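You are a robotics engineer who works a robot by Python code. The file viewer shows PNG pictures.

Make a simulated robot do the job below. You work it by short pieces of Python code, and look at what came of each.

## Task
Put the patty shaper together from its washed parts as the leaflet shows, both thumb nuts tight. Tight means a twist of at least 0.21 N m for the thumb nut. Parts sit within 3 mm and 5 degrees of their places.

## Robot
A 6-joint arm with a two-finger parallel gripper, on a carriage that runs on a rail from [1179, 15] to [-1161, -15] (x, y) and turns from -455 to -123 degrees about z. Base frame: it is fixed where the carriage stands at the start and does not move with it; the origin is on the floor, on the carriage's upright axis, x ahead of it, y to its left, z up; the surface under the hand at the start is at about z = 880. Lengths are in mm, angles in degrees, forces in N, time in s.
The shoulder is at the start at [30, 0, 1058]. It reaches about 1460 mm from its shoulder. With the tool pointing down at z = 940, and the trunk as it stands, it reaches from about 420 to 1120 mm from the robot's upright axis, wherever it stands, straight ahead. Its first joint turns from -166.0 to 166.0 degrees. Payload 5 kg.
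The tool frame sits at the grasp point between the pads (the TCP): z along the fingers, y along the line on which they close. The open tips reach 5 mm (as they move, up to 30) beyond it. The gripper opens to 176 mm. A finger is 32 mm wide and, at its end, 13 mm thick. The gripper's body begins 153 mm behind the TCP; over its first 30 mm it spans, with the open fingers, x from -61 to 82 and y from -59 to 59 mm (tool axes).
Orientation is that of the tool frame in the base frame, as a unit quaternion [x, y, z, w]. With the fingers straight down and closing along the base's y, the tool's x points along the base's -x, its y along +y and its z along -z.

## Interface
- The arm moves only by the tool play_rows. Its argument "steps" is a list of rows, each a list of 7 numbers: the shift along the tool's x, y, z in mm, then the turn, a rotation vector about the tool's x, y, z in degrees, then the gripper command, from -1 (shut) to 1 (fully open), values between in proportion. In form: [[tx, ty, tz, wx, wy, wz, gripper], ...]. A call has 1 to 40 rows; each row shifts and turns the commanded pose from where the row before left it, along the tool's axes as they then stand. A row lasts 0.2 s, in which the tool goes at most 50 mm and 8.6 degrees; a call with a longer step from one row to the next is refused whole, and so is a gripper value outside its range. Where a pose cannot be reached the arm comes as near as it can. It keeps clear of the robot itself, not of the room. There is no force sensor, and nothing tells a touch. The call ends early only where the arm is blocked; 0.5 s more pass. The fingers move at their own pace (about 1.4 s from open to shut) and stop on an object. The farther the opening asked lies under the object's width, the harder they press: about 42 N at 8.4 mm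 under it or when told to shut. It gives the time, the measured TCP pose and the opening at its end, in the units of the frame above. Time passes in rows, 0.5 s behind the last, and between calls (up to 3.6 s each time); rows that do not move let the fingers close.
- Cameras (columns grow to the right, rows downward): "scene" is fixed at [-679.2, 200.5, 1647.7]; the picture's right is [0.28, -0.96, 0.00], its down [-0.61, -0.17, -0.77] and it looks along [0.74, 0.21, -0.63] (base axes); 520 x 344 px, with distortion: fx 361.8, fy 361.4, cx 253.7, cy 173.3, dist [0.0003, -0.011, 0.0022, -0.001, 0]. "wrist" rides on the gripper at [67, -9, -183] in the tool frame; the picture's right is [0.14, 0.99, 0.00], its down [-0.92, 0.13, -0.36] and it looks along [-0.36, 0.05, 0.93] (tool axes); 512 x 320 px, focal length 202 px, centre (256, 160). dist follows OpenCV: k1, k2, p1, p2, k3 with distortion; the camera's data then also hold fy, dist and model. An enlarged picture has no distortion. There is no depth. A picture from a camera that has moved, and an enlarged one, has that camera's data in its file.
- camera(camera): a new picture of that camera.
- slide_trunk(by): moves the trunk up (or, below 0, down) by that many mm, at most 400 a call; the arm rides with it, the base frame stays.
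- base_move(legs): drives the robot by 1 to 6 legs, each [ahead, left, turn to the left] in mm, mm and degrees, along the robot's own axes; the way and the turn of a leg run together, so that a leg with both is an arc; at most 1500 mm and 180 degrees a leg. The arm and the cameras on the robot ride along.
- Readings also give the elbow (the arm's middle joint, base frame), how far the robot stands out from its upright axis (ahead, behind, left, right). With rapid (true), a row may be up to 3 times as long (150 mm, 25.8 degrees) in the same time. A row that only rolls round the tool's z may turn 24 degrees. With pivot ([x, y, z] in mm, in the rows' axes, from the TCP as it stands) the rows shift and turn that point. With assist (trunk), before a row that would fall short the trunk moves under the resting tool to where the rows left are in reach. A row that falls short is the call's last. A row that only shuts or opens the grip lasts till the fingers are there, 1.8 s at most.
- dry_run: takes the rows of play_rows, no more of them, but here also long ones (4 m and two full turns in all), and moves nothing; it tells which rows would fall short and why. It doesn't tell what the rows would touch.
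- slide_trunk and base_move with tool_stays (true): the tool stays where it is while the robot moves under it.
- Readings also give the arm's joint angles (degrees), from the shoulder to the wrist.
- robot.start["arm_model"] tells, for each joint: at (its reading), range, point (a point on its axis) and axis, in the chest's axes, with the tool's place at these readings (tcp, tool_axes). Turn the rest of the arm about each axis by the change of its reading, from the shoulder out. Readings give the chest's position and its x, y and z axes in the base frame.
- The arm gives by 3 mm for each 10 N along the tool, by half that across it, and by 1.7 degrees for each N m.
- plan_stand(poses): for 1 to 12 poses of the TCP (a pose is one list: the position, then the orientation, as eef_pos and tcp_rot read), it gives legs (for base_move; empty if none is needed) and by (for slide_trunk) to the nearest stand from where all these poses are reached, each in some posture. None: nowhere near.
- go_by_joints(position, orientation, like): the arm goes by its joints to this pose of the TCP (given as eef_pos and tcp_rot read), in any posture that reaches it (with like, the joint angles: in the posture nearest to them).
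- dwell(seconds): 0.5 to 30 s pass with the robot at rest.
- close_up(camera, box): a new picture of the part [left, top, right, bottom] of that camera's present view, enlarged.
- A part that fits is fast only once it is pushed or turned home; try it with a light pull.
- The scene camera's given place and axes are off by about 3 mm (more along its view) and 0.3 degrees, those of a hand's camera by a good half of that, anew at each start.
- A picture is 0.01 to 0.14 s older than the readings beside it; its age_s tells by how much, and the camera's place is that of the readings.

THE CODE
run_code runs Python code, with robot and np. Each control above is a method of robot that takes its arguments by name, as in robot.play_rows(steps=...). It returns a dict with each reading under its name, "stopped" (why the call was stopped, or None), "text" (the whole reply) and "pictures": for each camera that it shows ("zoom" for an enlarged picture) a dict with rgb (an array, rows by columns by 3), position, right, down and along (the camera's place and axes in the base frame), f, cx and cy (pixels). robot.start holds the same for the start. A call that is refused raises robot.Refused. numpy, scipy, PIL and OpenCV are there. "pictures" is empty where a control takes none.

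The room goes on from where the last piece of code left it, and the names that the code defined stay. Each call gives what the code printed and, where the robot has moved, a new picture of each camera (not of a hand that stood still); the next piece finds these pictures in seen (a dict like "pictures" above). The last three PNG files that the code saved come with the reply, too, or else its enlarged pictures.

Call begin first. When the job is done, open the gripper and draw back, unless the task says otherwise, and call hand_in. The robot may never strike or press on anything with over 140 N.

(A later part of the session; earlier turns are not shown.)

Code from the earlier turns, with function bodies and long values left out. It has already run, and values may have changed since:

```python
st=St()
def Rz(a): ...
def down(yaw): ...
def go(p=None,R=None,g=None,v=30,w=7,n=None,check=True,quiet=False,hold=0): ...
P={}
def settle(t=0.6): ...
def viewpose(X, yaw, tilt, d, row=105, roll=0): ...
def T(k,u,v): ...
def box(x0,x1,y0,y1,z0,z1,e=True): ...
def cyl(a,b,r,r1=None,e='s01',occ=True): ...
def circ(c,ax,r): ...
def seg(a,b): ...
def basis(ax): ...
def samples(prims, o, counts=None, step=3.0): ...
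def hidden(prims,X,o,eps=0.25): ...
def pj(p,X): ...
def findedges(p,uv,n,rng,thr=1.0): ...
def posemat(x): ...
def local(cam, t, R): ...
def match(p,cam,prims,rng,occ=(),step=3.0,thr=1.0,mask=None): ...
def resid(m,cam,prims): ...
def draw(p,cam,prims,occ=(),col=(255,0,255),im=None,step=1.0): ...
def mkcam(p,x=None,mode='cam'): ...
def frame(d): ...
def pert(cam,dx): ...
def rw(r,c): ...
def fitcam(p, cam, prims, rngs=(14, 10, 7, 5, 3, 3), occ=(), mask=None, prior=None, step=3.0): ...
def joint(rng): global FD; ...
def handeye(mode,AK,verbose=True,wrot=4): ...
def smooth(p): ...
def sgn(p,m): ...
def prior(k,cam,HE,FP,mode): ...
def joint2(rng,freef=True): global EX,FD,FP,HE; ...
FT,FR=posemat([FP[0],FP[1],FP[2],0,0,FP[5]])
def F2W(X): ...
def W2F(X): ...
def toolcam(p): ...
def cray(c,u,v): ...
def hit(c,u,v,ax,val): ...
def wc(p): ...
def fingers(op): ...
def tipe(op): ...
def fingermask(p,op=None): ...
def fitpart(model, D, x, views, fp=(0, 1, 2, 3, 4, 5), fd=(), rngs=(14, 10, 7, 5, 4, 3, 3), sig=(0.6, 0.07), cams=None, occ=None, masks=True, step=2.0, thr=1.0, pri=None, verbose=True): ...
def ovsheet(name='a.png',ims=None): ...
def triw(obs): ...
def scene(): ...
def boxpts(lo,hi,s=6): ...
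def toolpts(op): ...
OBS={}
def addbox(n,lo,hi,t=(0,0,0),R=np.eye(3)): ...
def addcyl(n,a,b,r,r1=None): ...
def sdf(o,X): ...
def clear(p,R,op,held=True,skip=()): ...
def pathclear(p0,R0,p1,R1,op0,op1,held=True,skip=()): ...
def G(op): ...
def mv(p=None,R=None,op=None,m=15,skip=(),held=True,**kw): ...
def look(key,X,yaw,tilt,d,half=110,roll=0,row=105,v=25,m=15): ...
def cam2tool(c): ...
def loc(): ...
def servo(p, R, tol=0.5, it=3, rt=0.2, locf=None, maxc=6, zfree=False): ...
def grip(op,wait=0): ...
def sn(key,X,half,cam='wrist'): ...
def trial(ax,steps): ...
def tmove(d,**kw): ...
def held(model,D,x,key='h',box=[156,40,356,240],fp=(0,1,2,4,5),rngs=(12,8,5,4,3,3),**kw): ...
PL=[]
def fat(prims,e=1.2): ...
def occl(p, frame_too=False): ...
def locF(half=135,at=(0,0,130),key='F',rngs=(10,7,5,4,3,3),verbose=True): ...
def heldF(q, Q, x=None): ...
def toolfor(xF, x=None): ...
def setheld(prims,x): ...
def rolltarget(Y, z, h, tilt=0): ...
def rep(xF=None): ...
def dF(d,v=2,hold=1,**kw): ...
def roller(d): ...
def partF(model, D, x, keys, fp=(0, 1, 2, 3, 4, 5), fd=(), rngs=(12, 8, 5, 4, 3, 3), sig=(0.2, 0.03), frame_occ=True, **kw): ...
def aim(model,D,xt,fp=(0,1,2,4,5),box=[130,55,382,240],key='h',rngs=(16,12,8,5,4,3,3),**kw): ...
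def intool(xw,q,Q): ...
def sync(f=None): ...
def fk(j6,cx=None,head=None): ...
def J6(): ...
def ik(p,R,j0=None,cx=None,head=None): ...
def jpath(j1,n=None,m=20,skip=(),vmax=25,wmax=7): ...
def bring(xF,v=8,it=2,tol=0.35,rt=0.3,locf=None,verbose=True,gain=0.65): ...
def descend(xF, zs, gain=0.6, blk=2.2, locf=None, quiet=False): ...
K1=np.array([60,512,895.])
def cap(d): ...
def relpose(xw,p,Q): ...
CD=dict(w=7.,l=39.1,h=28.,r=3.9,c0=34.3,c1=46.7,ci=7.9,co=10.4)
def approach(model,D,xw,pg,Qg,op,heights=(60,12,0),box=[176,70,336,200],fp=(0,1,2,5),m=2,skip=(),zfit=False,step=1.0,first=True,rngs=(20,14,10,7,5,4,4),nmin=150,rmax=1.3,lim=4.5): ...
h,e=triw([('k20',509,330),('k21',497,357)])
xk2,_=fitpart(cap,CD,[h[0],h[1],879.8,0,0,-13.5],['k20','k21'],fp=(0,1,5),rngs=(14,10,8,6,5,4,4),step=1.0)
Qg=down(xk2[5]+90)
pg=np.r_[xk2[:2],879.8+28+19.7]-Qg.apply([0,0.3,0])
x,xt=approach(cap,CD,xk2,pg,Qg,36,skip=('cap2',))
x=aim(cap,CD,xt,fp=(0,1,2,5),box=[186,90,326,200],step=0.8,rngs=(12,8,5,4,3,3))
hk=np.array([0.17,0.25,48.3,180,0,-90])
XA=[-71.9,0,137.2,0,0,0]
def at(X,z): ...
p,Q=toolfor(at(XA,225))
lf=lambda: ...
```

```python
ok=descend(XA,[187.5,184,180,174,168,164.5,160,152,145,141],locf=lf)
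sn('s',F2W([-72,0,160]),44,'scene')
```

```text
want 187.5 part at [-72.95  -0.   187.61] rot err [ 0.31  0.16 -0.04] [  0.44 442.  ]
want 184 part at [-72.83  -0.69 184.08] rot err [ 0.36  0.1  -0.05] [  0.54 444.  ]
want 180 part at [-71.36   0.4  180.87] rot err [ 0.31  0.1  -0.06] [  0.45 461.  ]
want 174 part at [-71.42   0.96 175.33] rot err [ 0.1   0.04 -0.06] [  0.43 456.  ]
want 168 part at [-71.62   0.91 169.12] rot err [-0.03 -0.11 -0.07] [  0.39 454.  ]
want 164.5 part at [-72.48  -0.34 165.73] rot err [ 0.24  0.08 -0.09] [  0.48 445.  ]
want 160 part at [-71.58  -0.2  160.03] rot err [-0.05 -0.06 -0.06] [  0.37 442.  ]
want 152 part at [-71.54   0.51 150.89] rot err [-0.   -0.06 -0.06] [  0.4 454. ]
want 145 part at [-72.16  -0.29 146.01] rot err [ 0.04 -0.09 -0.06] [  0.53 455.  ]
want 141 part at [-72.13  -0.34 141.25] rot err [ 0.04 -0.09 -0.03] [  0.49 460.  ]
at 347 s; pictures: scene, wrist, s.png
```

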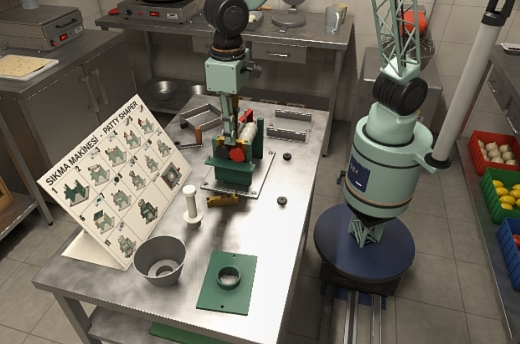

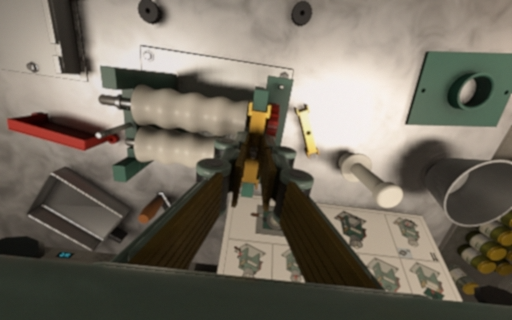

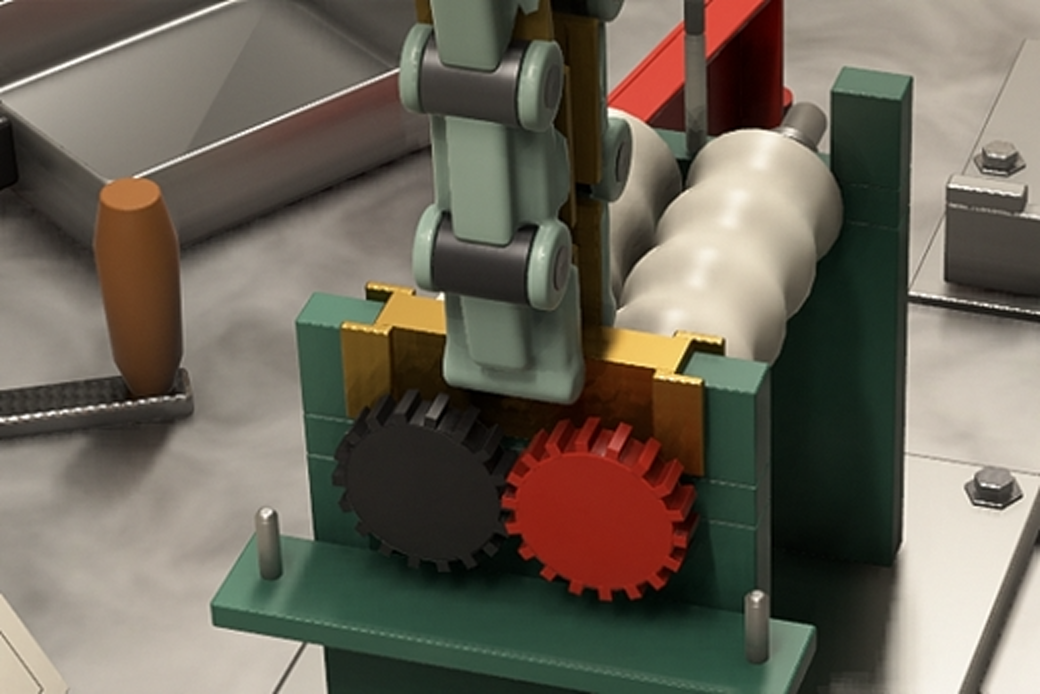

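```python
descend(XA,[138],locf=lf)
grip(23,1); st.hp=None; st.held=None
dF([0,0,40],v=8); dF([0,0,40],v=20)
PL.append((cap(CD),XA)); addbox('capA',(-82.4,-47,137),(-61.5,47,165.5),FT,FR)
mv(op=130,hold=4,quiet=True); sync(); locF(key='A1',at=(-35,0,150))
a=PL.pop(); x,_=partF(cap,CD,XA,['A1'],fp=(0,1,2,5),rngs=(7,5,4,3,3),step=1); PL.append(a); ovsheet()
mv([70,480,1130],quiet=True)
look('k10',K1,110,0,370,half=50)
look('k11',K1,90,25,350,half=55)
```

```text
want 138 part at [-71.61   0.06 138.84] rot err [-0.02 -0.03 -0.03] [  0.48 476.  ]
opening 23.1
 locF dv [ 1.1   0.46 -0.43  0.01 -0.04 -0.04] sd [0.14 0.14 0.2 ] res [  0.47 502.  ]
fit [-71.39   0.29 136.26   0.     0.     0.14] {} res 0.59 507 sd [0.21 0.25 0.6  0.07]
t 357.1 p [  47.3  536.8 1078.7] err [ 0.55 -0.74 -1.26] rerr [0.19, -0.13, 0.04] open 129.8 J [-9.8, 27.3, 0.0, 93.6, -0.3, 59.1, 28.8] stop None
too close [('rollRg', 5.2), ('capA', 11.5), ('frame52', 14.5)]
Traceback (most recent call last):
  File "code62", line 10, in <module>
    look('k11',K1,90,25,350,half=55)
    ~~~~^^^^^^^^^^^^^^^^^^^^^^^^^^^^
RuntimeError: clearance
at 357 s; pictures: scene, wrist, a.png, k10.png
```

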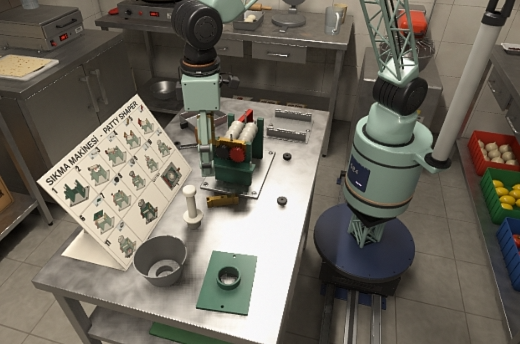

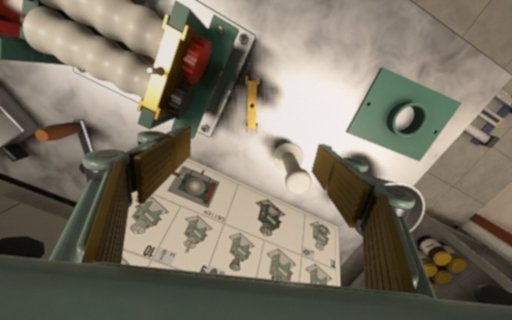

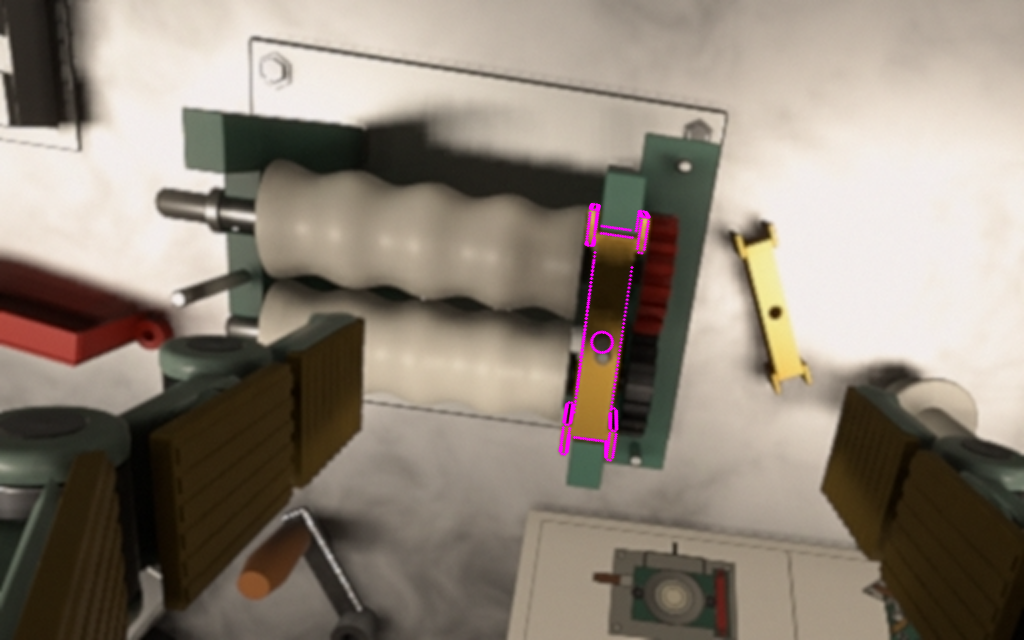

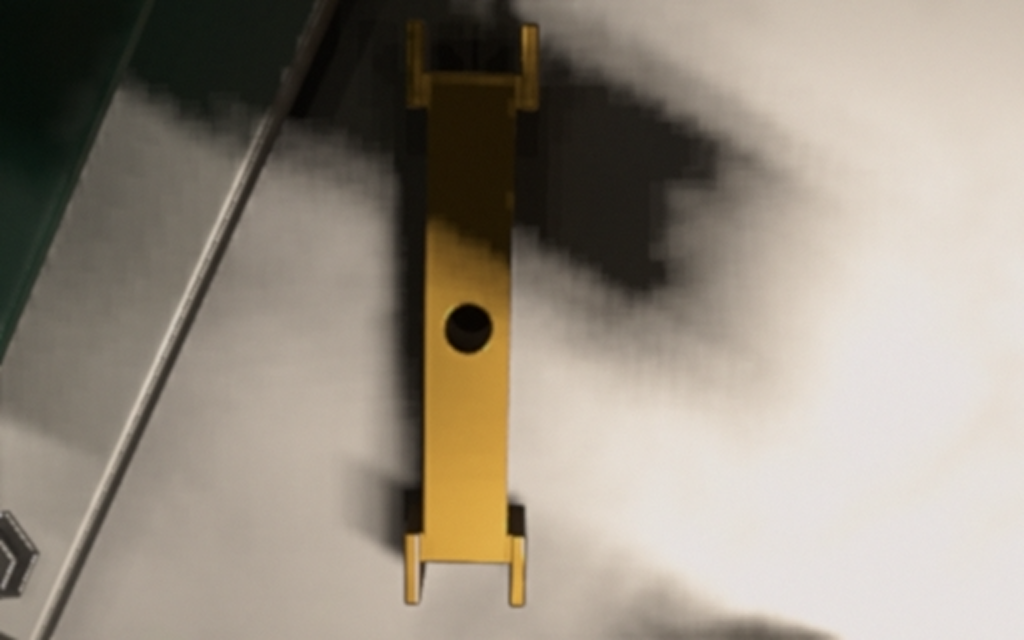

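```python
c=wc(P['k10']); h=hit(c,468,328,2,907.8); a=hit(c,465,560,2,907.8); b=hit(c,473,72,2,907.8); yaw=np.degrees(np.arctan2(*(a-b)[1::-1]))-90
xk1,_=fitpart(cap,CD,[h[0],h[1],879.8,0,0,yaw],['k10'],fp=(0,1,5),rngs=(10,8,6,5,4,4),step=1.0)
Qg=down(xk1[5]+90); pg=np.r_[xk1[:2],879.8+28+19.7]-Qg.apply([0,0.3,0])
for dz in (0,20,40,60,100): print(dz,[(k,round(d,1)) for k,d in sorted(clear(pg+[0,0,dz],Qg,28,skip=('cap1','table')).items(),key=lambda a:a[1])[:3]])
```

```text
fit [ 64.01 514.57 879.8    0.     0.    26.83] {} res 0.64 583 sd [0.62 0.63 0.07]
0 [('frame113', 7.8), ('rollBg', 19.3), ('rollRg', 22.5)]
20 [('frame113', 7.8), ('rollBg', 21.4), ('rollRg', 24.4)]
40 [('frame113', 9.6), ('rollBg', 24.5), ('rollRg', 25.2)]
60 [('frame113', 14.6), ('rollBg', 24.5), ('rollRg', 25.2)]
100 [('rollBg', 26.3), ('rollRg', 28.0), ('frame113', 30.1)]
at 357 s; pictures: none, as the robot has not moved
```

```python
mv(pg+[0,0,150],Qg,op=28,hold=4,quiet=True); sync()
x,xt=approach(cap,CD,xk1,pg,Qg,28,heights=(100,45,12,0),skip=('cap1',),m=5); ovsheet('h.png')
x=aim(cap,CD,xt,fp=(0,1,2,5),box=[186,90,326,200],step=0.8,rngs=(12,8,5,4,3,3))
```

```text
too close [('capA', 12.8), ('rollBg', 19.7), ('frame55', 20.6)]
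Traceback (most recent call last):
  File "code64", line 2, in <module>
    mv(pg+[0,0,150],Qg,op=28,hold=4,quiet=True); sync()
    ~~^^^^^^^^^^^^^^^^^^^^^^^^^^^^^^^^^^^^^^^^^
RuntimeError: clearance
at 357 s; pictures: none, as the robot has not moved
```

```python
mv(st.cp+[0,0,30],quiet=True); grip(28,1)
mv(pg+[0,0,150],Qg,hold=2,quiet=True); sync()
x,xt=approach(cap,CD,xk1,pg,Qg,28,heights=(100,45,12,0),skip=('cap1',),m=5); ovsheet('h.png')
x=aim(cap,CD,xt,fp=(0,1,2,5),box=[186,90,326,200],step=0.8,rngs=(12,8,5,4,3,3))
```

```text
opening 27.4
h 100 part off [-1.87  1.64 -2.03] rot [ 0.05  0.03 -0.13] [  0.67 667.  ] vs expected [ 0.11 -0.18  0.  ]
h 45 part off [ 0.13 -1.13  2.43] rot [ 0.04 -0.    0.02] [  0.74 580.  ] vs expected [-0.34 -0.08  0.  ]
h 12 part off [ 0.69  0.88 -1.73] rot [ 0.05 -0.02 -0.1 ] [  0.83 616.  ] vs expected [ 0.41 -0.32  0.  ]
h 0 part off [0.31 1.19 0.88] rot [ 0.04  0.03 -0.07] [  0.69 594.  ] vs expected [-0.06 -0.31  0.  ]
fit [  -0.76    0.88   48.09 -180.      0.    -89.83] {} res 0.6 677 sd [0.05 0.02 0.19 0.03]
at 366 s; pictures: scene, wrist, h.png
```

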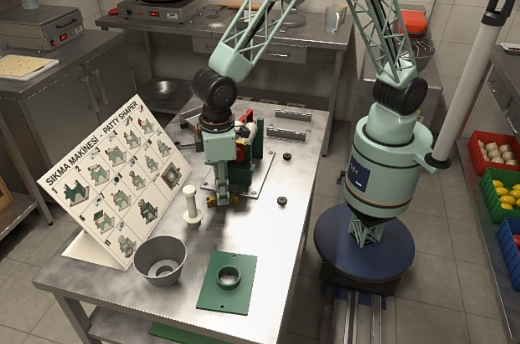

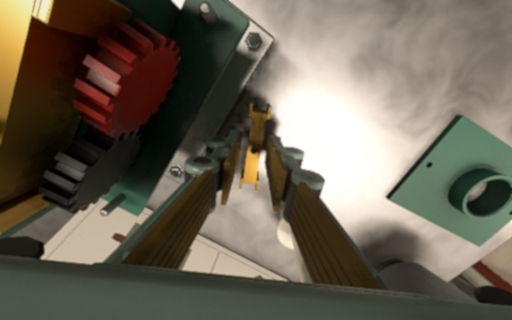

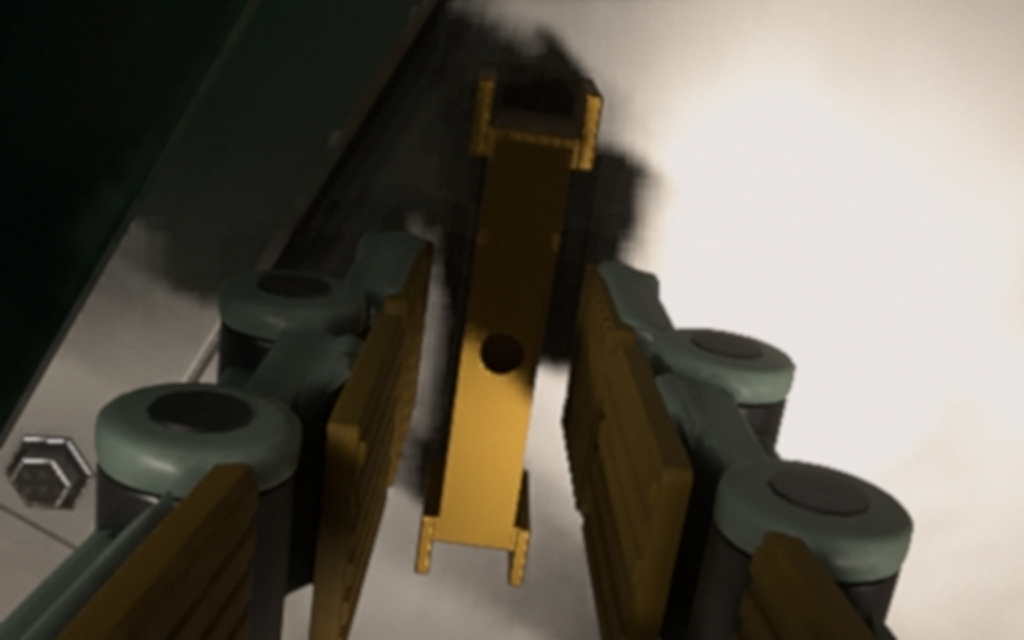

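```python
grip(3,2); go(st.cp+[0,0,15],v=5,quiet=True); go(st.cp+[-6,0,205],v=15,hold=2,quiet=True)
CB=dict(fp=(0,1,2,5),box=[186,90,326,200],step=0.8)
hk=aim(cap,CD,[x[0],0.3,x[2],180,0,-90],rngs=(12,8,5,4,3,3),**CB); setheld(cap(CD),hk); del OBS['cap1']; sync()
XB=[71.9,0,137.2,0,0,0]
p,Q=toolfor(at(XB,225)); mv([st.cp[0],st.cp[1],p[2]],quiet=True,m=10); mv(p,Q,hold=2,quiet=True); settle()
lf=lambda:locF(at=(35,0,150),verbose=False)
sync(lf); print(heldF(st.q,st.Q)[0])
hk2=aim(cap,CD,hk,rngs=(5,4,3,3),**CB); setheld(cap(CD),(hk+hk2)/2 if abs(hk[3]-hk2[3])<1 else hk2)
bring(at(XB,191),it=3,locf=lf); ovsheet()
sn('s',F2W([72,0,180]),44,'scene')
```

```text
opening 14.0
fit [ -0.82   0.41  47.66 180.     0.   -89.98] {} res 0.77 453 sd [0.05 0.03 0.2  0.04]
[ 71.47   0.04 224.25]
fit [ -0.83   0.42  48.06 180.     0.   -89.96] {} res 0.42 426 sd [0.05 0.03 0.23 0.04]
part at [ 72.79  -0.31 192.93] rot err [-0.07 -0.24 -0.01] [  0.63 340.  ]
part at [ 72.06  -0.57 192.13] rot err [-0.09 -0.16  0.04] [  0.55 319.  ]
part at [ 71.9    0.53 192.49] rot err [-0.14 -0.17 -0.02] [  0.45 340.  ]
part at [ 71.91   0.51 191.07] rot err [-0.12 -0.16  0.  ] [  0.49 317.  ]
at 379 s; pictures: scene, wrist, h.png, a.png, s.png
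```

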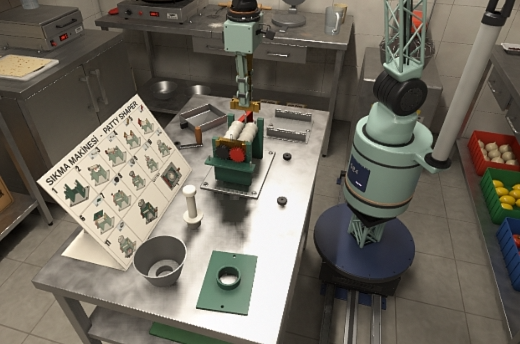

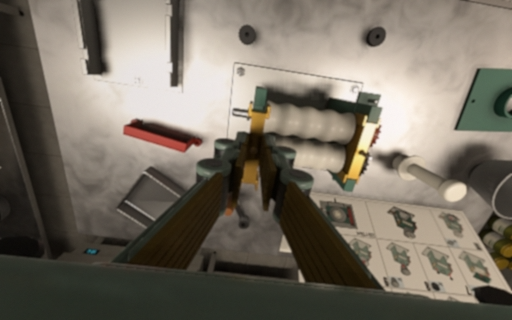

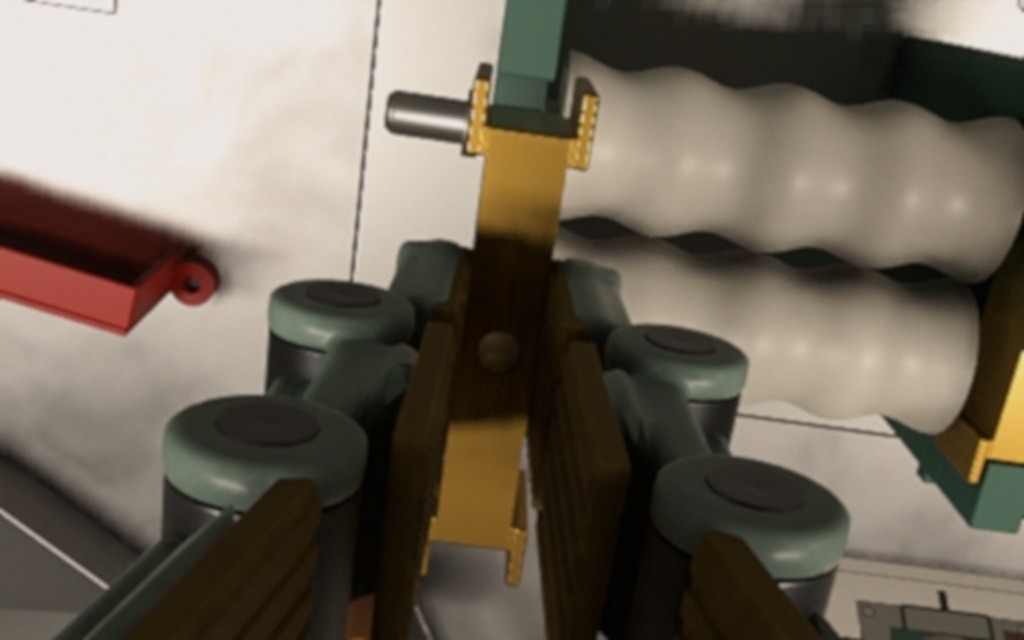

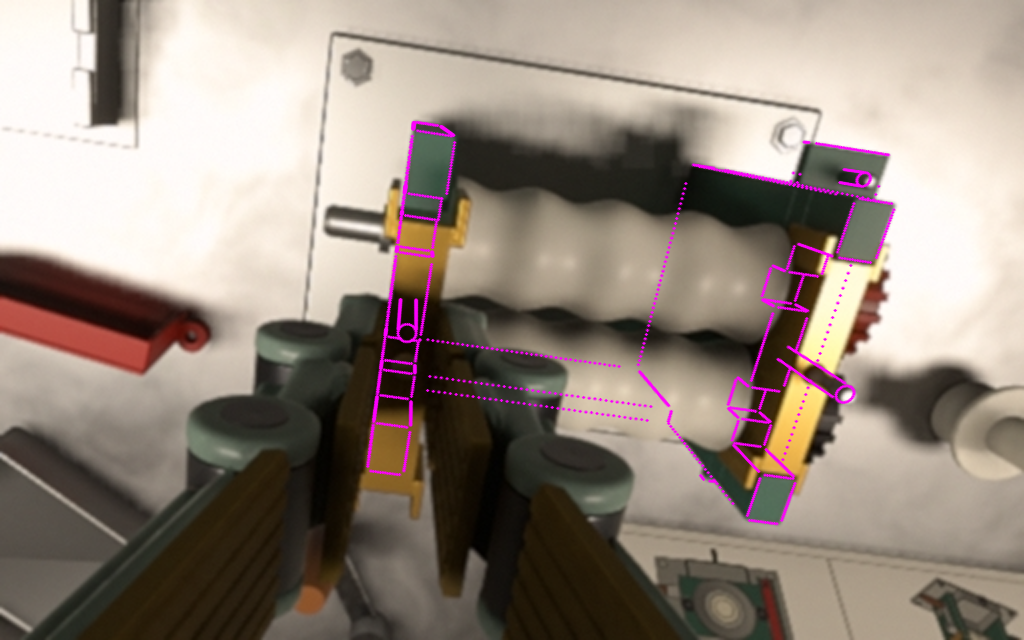

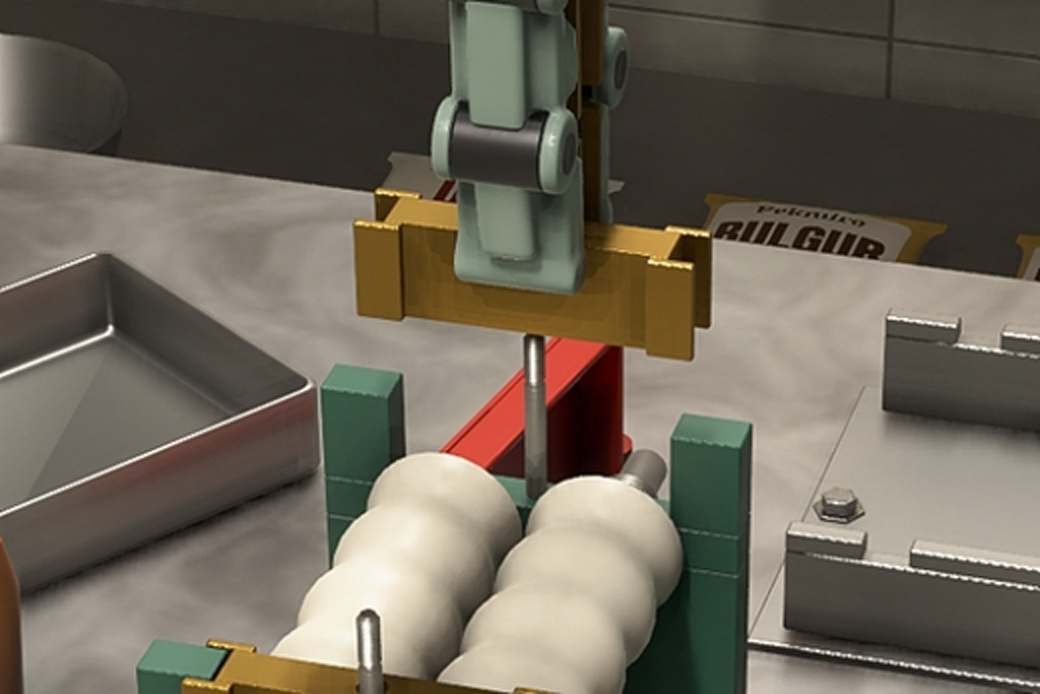

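```python
ok=descend(XB,[187.5,184,180,174,168,164.5,160,152,145,141,138],locf=lf)
sn('s',F2W([72,0,160]),44,'scene')
```

```text
want 187.5 part at [ 72.08   0.31 186.41] rot err [-0.13 -0.14  0.01] [  0.48 334.  ]
want 184 part at [ 71.97   0.12 184.22] rot err [-0.06 -0.2   0.05] [  0.56 319.  ]
want 180 part at [ 71.99   0.35 180.69] rot err [-0.03 -0.1   0.  ] [  0.53 319.  ]
want 174 part at [ 71.46  -0.1  172.64] rot err [ 0.33 -0.06  0.15] [  0.42 319.  ]
want 168 part at [ 71.12  -0.25 167.96] rot err [ 0.15 -0.38  0.09] [  0.43 312.  ]
want 164.5 part at [ 72.33   0.36 163.9 ] rot err [-0.08 -0.07  0.05] [  0.61 335.  ]
want 160 part at [ 72.14   0.55 159.1 ] rot err [-0.16 -0.17  0.11] [  0.49 318.  ]
want 152 part at [ 72.15   0.01 151.95] rot err [-0.09 -0.2   0.07] [  0.58 338.  ]
want 145 part at [ 72.2    0.18 145.32] rot err [ 0.43 -0.08 -0.03] [  0.65 340.  ]
want 141 part at [ 72.14  -0.03 141.38] rot err [-0.09 -0.22  0.02] [  0.66 350.  ]
want 138 part at [ 71.37   0.09 139.2 ] rot err [-0.02 -0.24  0.11] [  0.52 333.  ]
at 390 s; pictures: scene, wrist, s.png
```

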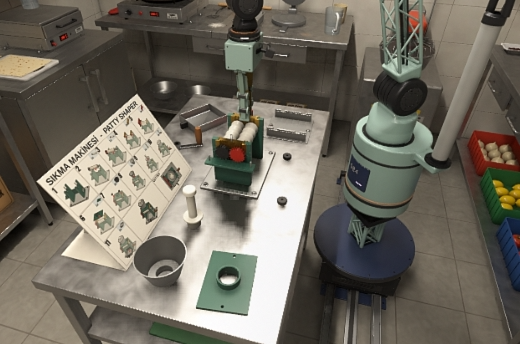

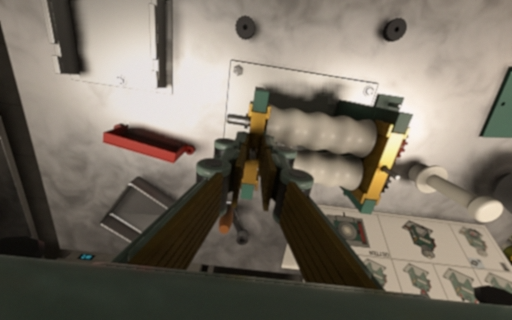

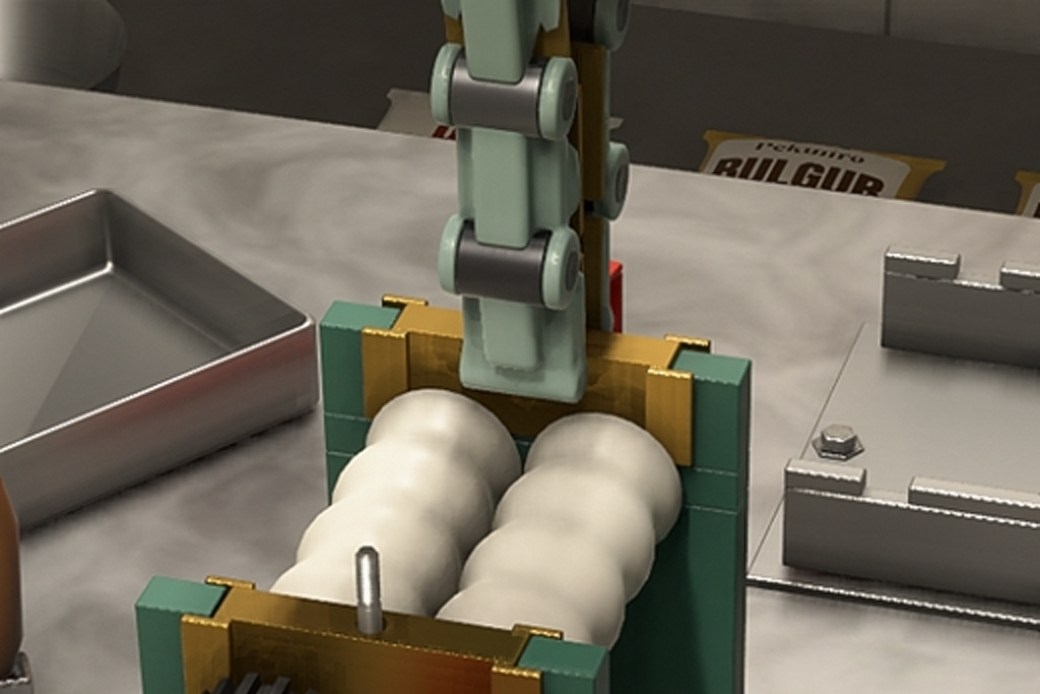

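```python
dF([0.3,0,-1.2]); grip(23,1); st.hp=None; st.held=None
dF([0,0,40],v=8); dF([0,0,40],v=20)
PL.append((cap(CD),XB)); addbox('capB',(61.5,-47,137),(82.4,47,165.5),FT,FR)
mv(op=150,hold=4,quiet=True); sync()
p,R=viewpose(F2W([0,0,150]),170,25,300); mv(p,R,hold=2,quiet=True); settle(); sync(); locF(key='A2',at=(0,0,130))
for i,X in ((3,XB),(2,XA)):
    a=PL.pop(i); x,_=partF(cap,CD,X,['A2'],fp=(0,1,2,5),rngs=(7,5,4,3,3),step=1); PL.insert(i,a)
GU=np.array([478,560,910.])
mv([400,540,1150],down(150),quiet=True)
look('u0',GU,90,25,330,half=75)
look('u1',GU,160,10,330,half=85)
look('u2',GU,250,25,330,half=75)
```

```text
opening 23.5
 locF dv [ 0.61 -0.05  0.2  -0.04 -0.05  0.03] sd [0.13 0.13 0.19] res [  0.29 344.  ]
fit [ 72.5   -0.53 137.87   0.     0.     0.18] {} res 0.54 468 sd [0.22 0.22 0.34 0.07]
fit [-70.12  -0.23 138.77   0.     0.     0.04] {} res 0.56 340 sd [0.39 0.22 0.42 0.17]
t 404.8 p [ 473.3  526.3 1053.9] err [-0.41 -1.97 -1.49] rerr [0.08, 0.11, -0.14] open 150.0 J [16.4, 1.8, 0.0, 141.4, -34.9, 16.3, 54.5] stop None
t 408.4 p [ 471.   557.9 1057. ] err [ 1.03 -0.46 -1.65] rerr [-0.11, 0.16, -0.1] open 150.0 J [28.3, 9.8, 0.0, 126.0, 13.7, 40.0, -69.4] stop None
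t 412.1 p [ 492.7  587.8 1053.6] err [-0.18 -0.55 -1.79] rerr [0.22, 0.11, -0.05] open 150.0 J [32.4, 24.3, 0.0, 106.8, 11.6, 71.7, -159.3] stop None
at 412 s; pictures: scene, wrist, u0.png, u1.png, u2.png
```

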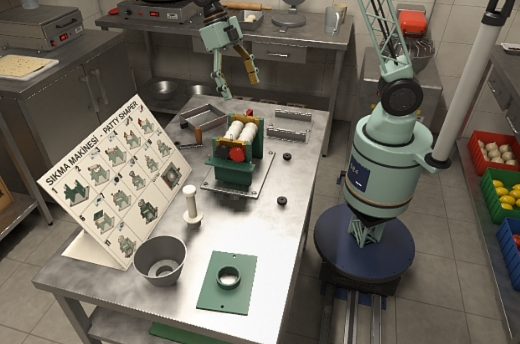

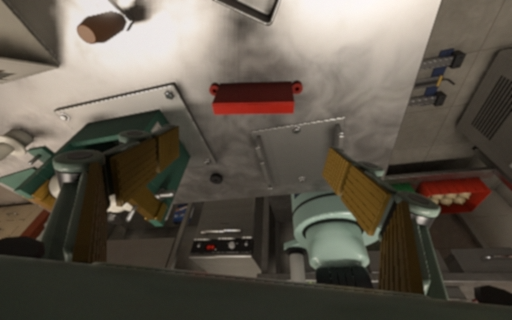

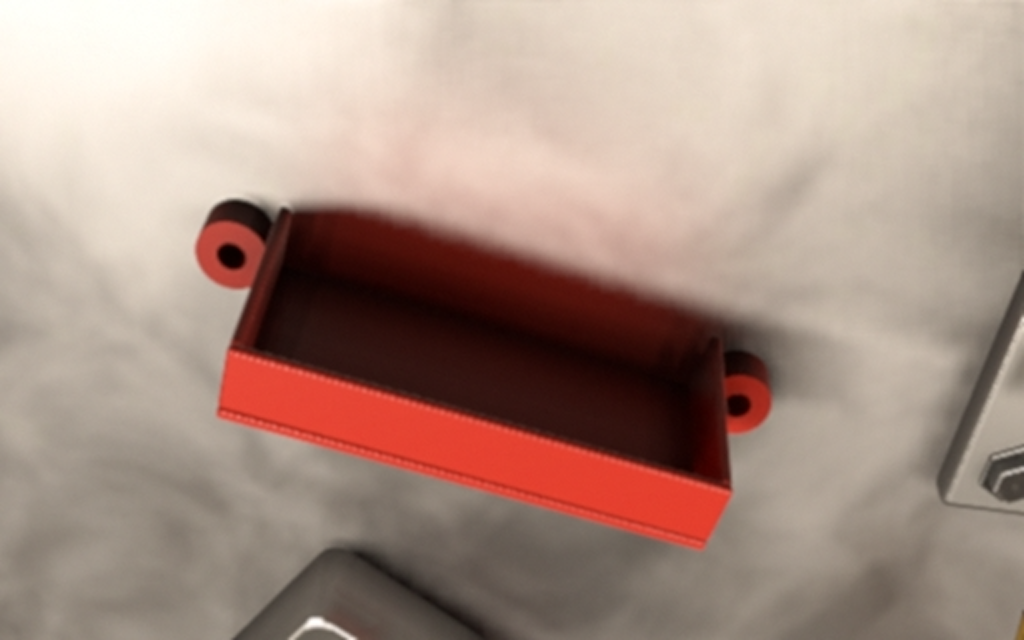

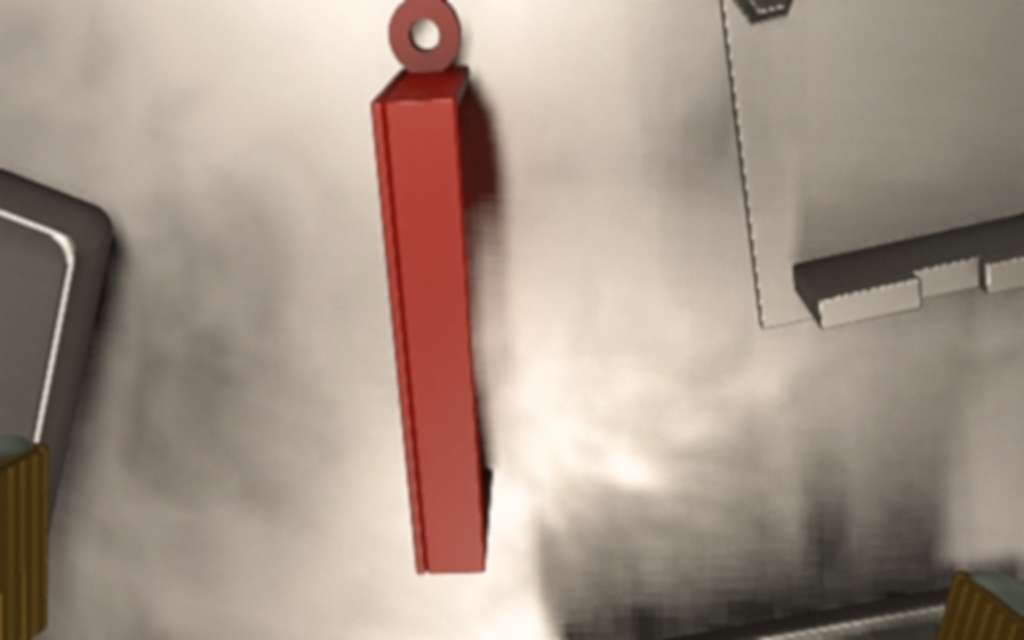

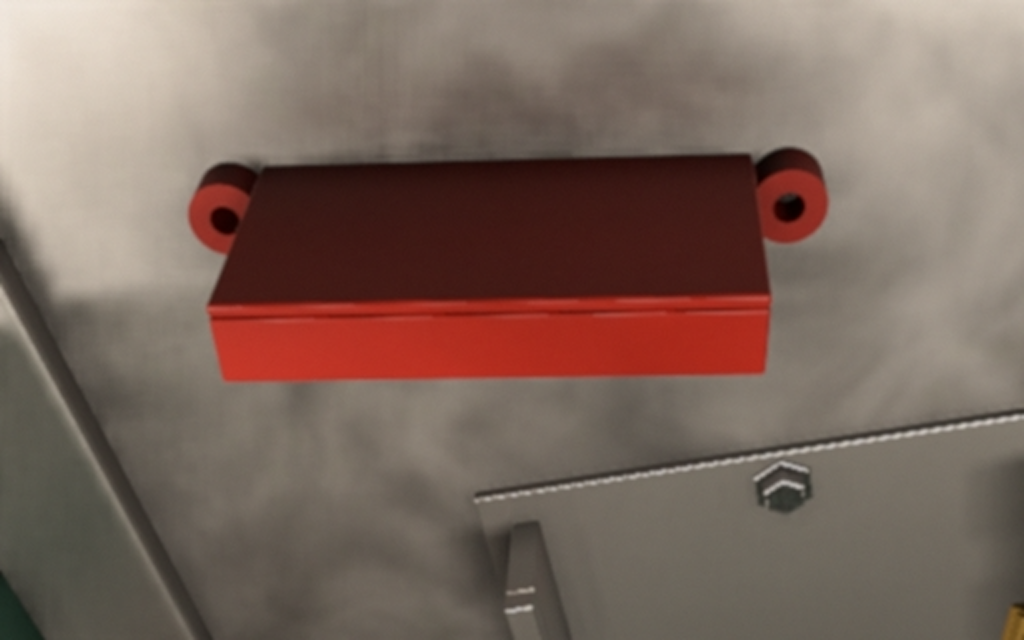

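```python
a,e=triw([('u0',231,256),('u1',424,34),('u2',789,207)]); print(a,e)
b,e=triw([('u0',738,405),('u2',225,219)]); print(b,e)
c1,e=triw([('u0',218,414),('u1',372,104),('u2',770,296)]); print(c1,e)
c2,e=triw([('u0',231,347),('u1',456,99),('u2',766,373)]); print(c2,e)
c3,e=triw([('u0',703,548),('u1',418,573),('u2',208,307)]); print(c3,e)
o=(a+b)/2; yaw=np.degrees(np.arctan2(*(a-b)[1::-1]))-90; print(o,yaw,np.linalg.norm(a-b),[Rz(-yaw).apply(c-o) for c in (c1,c2,c3)])
def guard(d):
    g=type('G',(),d); L=[box(g.x0,g.x0+g.t,-g.l,g.l,0,g.h,False),box(g.x0,g.x1,-g.l,g.l,g.h-g.t,g.h,False)]
    for x in (g.x0,g.x1): L.append(seg((x,-g.l,g.h),(x,g.l,g.h)))
    L.append(seg((g.x0,-g.l,0),(g.x0,g.l,0)))
    for s in (-1,1):
        L+=[box(g.x0,g.x1,s*(g.l-g.t),s*g.l,0,g.h,False),seg((g.x0,s*g.l,g.h),(g.x1,s*g.l,g.h)),seg((g.x0,s*g.l,0),(g.x0,s*g.l,g.h)),seg((g.x1,s*g.l,0),(g.x1,s*g.l,g.h))]
        L+=[cyl((0,s*g.p,0),(0,s*g.p,g.lh),g.R),circ((0,s*g.p,g.lh),(0,0,1),g.r)]
    return L
v=[Rz(-yaw).apply(c-o) for c in (c1,c2,c3)]
GD=dict(x0=v[0][0],x1=v[1][0],l=abs(v[0][1]),h=c1[2]-879.8,p=np.linalg.norm(a-b)/2,lh=o[2]-879.8,R=8.5,r=3.5,t=2.5)
xu,GD=fitpart(guard,GD,[o[0],o[1],879.8,0,0,yaw],['u0','u1','u2'],fp=(0,1,5),fd=('x0','x1','l','h','p','lh','R','r'),rngs=(12,8,6,5,4,4),step=1.0); ovsheet()
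```

```text
[544.77 565.01 891.47] [0.44, 0.25, 0.25]
[416.32 586.27 891.2 ] [0.45, 0.45]
[537.4  573.73 942.8 ] [0.45, 0.41, 0.52]
[534.64 556.2  942.63] [0.84, 0.22, 0.95]
[426.13 592.04 943.01] [0.58, 0.36, 0.46]
[480.54 575.64 891.34] -99.39855660687839 130.20131474520755 [array([-7.39, 56.41, 51.47]), array([10.35, 56.55, 51.29]), array([ -7.29, -56.36,  51.67])]
fit [480.66 575.77 879.8    0.     0.   -99.49] {'x0': -7.7, 'x1': 10.2, 'l': 56.6, 'h': 63.0, 'p': 65.0, 'lh': 11.1, 'R': 8.7, 'r': 3.3} res 0.47 1078 sd [0.36 0.36 0.05]
at 412 s; pictures: a.png
```

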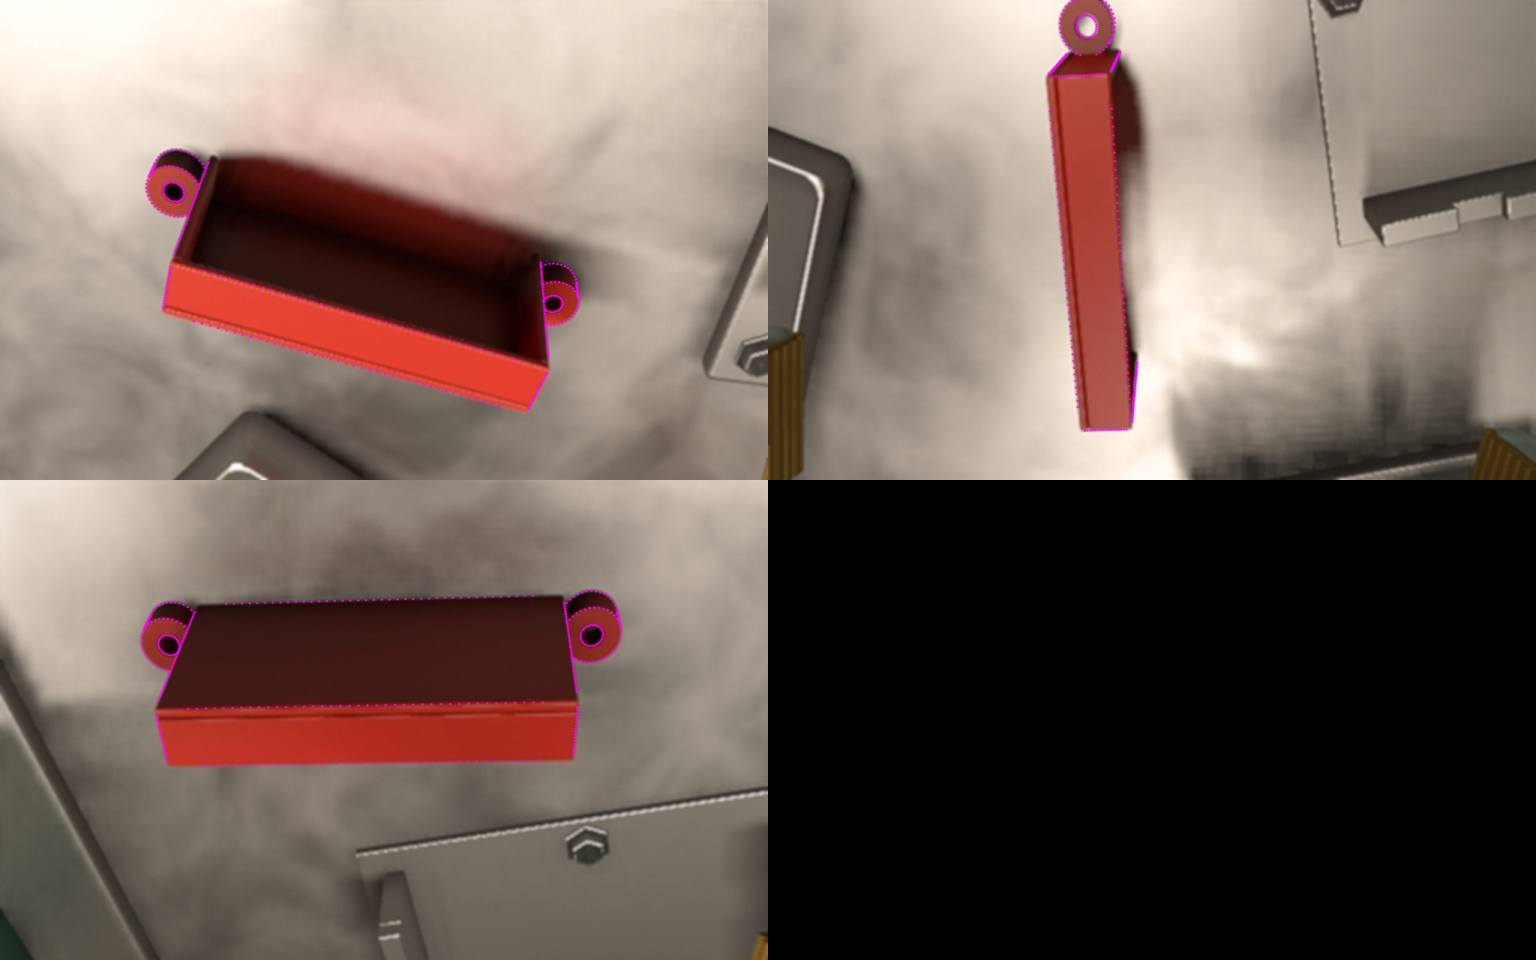

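```python
GD.update(p=65.1,lh=11.3)
Qg=down(xu[5]+180); pg=np.r_[xu[:2],879.8+66]-Qg.apply([5.8,0.3,0])
mv([470,560,1120],down(170),quiet=True); mv(pg+[0,0,130],Qg,op=132,hold=3,quiet=True); sync()
GB=dict(box=[140,70,372,215],step=1.0)
x,xt=approach(guard,GD,xu,pg,Qg,132,heights=(70,25,0),skip=('guard',),m=5,**GB); ovsheet('a.png')
x=aim(guard,GD,xt,fp=(0,1,2,5),rngs=(12,8,5,4,3,3),**GB); ovsheet('h.png'); print(xt)
```

```text
h 70 part off [ 0.02  1.07 -0.13] rot [-0.04 -0.04  0.07] [  0.51 291.  ] vs expected [ 0.17 -0.35  0.  ]
h 25 part off [-1.13 -0.85 -0.13] rot [-0.01 -0.01  0.06] [  0.92 290.  ] vs expected [0.46 0.22 0.  ]
h 0 part off [1.07 0.82 0.73] rot [-0.01 -0.02  0.11] [  0.67 282.  ] vs expected [-0.32  0.55  0.  ]
fit [   6.22   -0.23   67.21 -180.      0.      0.06] {} res 0.55 278 sd [0.05 0.05 0.15 0.05]
[   5.8    0.3   66.  -180.     0.     0. ]
at 423 s; pictures: scene, wrist, a.png, h.png
```

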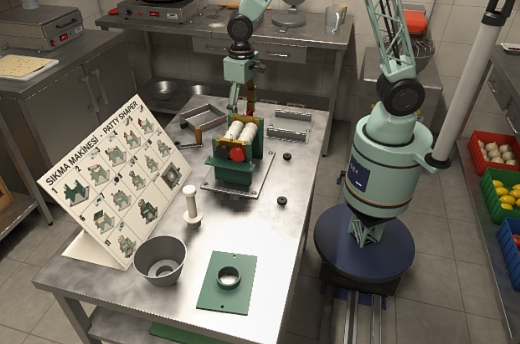

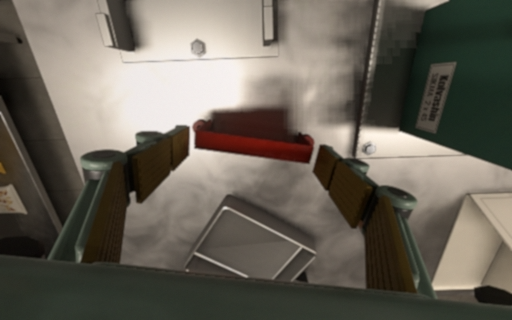

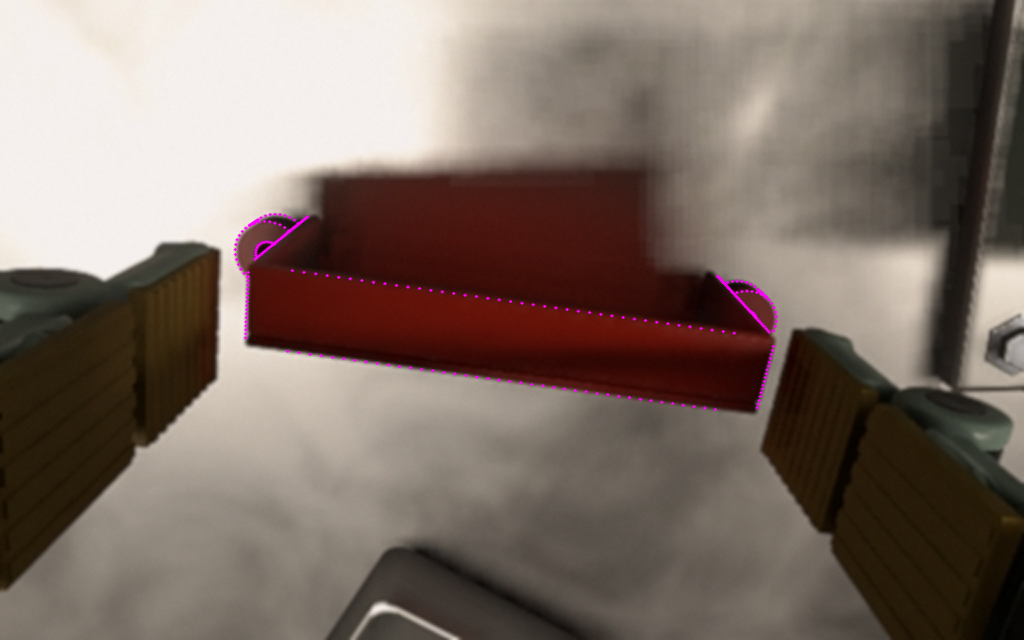

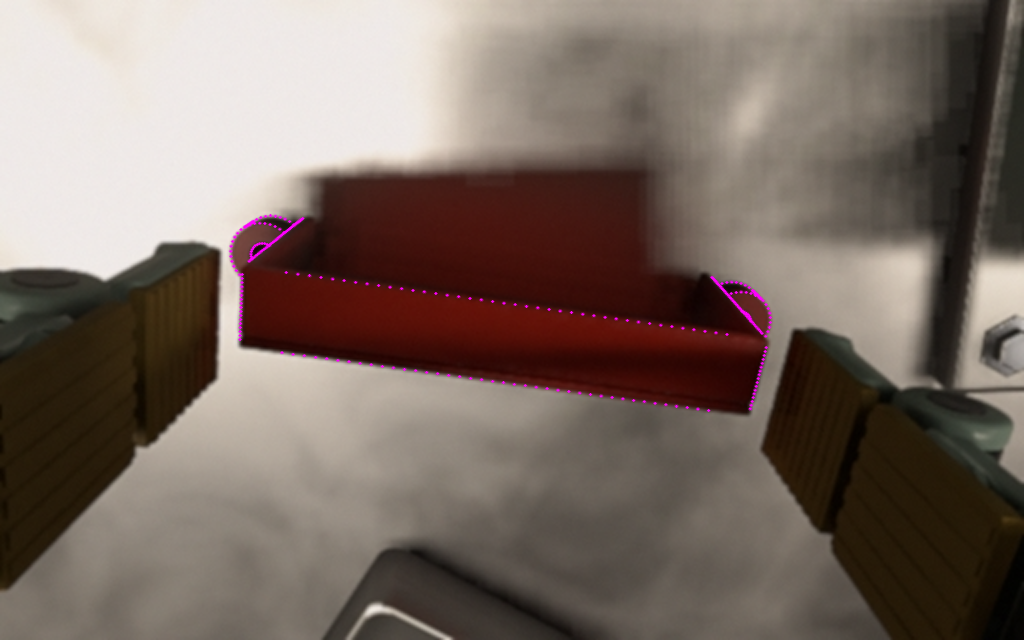

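```python
grip(104,2); go(st.cp+[0,0,15],v=5,quiet=True); go(st.cp+[0,0,100],v=20,hold=2,quiet=True)
GB=dict(box=[176,100,336,185],step=0.8)
hu=aim(guard,GD,[x[0],0.3,x[2],180,0,0],fp=(0,1,2,5),rngs=(12,8,5,4,3,3),**GB)
hu2=aim(guard,GD,hu,fp=(0,1,2,3,4,5),rngs=(5,4,3,3),**GB); ovsheet('h.png')
sn('s',st.p+[0,0,-35],44,'scene')
```

```text
opening 114.1
fit [  6.09   0.42  67.43 180.     0.     0.01] {} res 0.26 199 sd [0.04 0.06 0.14 0.04]
fit [  6.09   0.42  67.34 180.04  -0.04   0.02] {} res 0.27 194 sd [0.04 0.06 0.22 0.15 0.08 0.05]
at 427 s; pictures: scene, wrist, h.png, s.png
```

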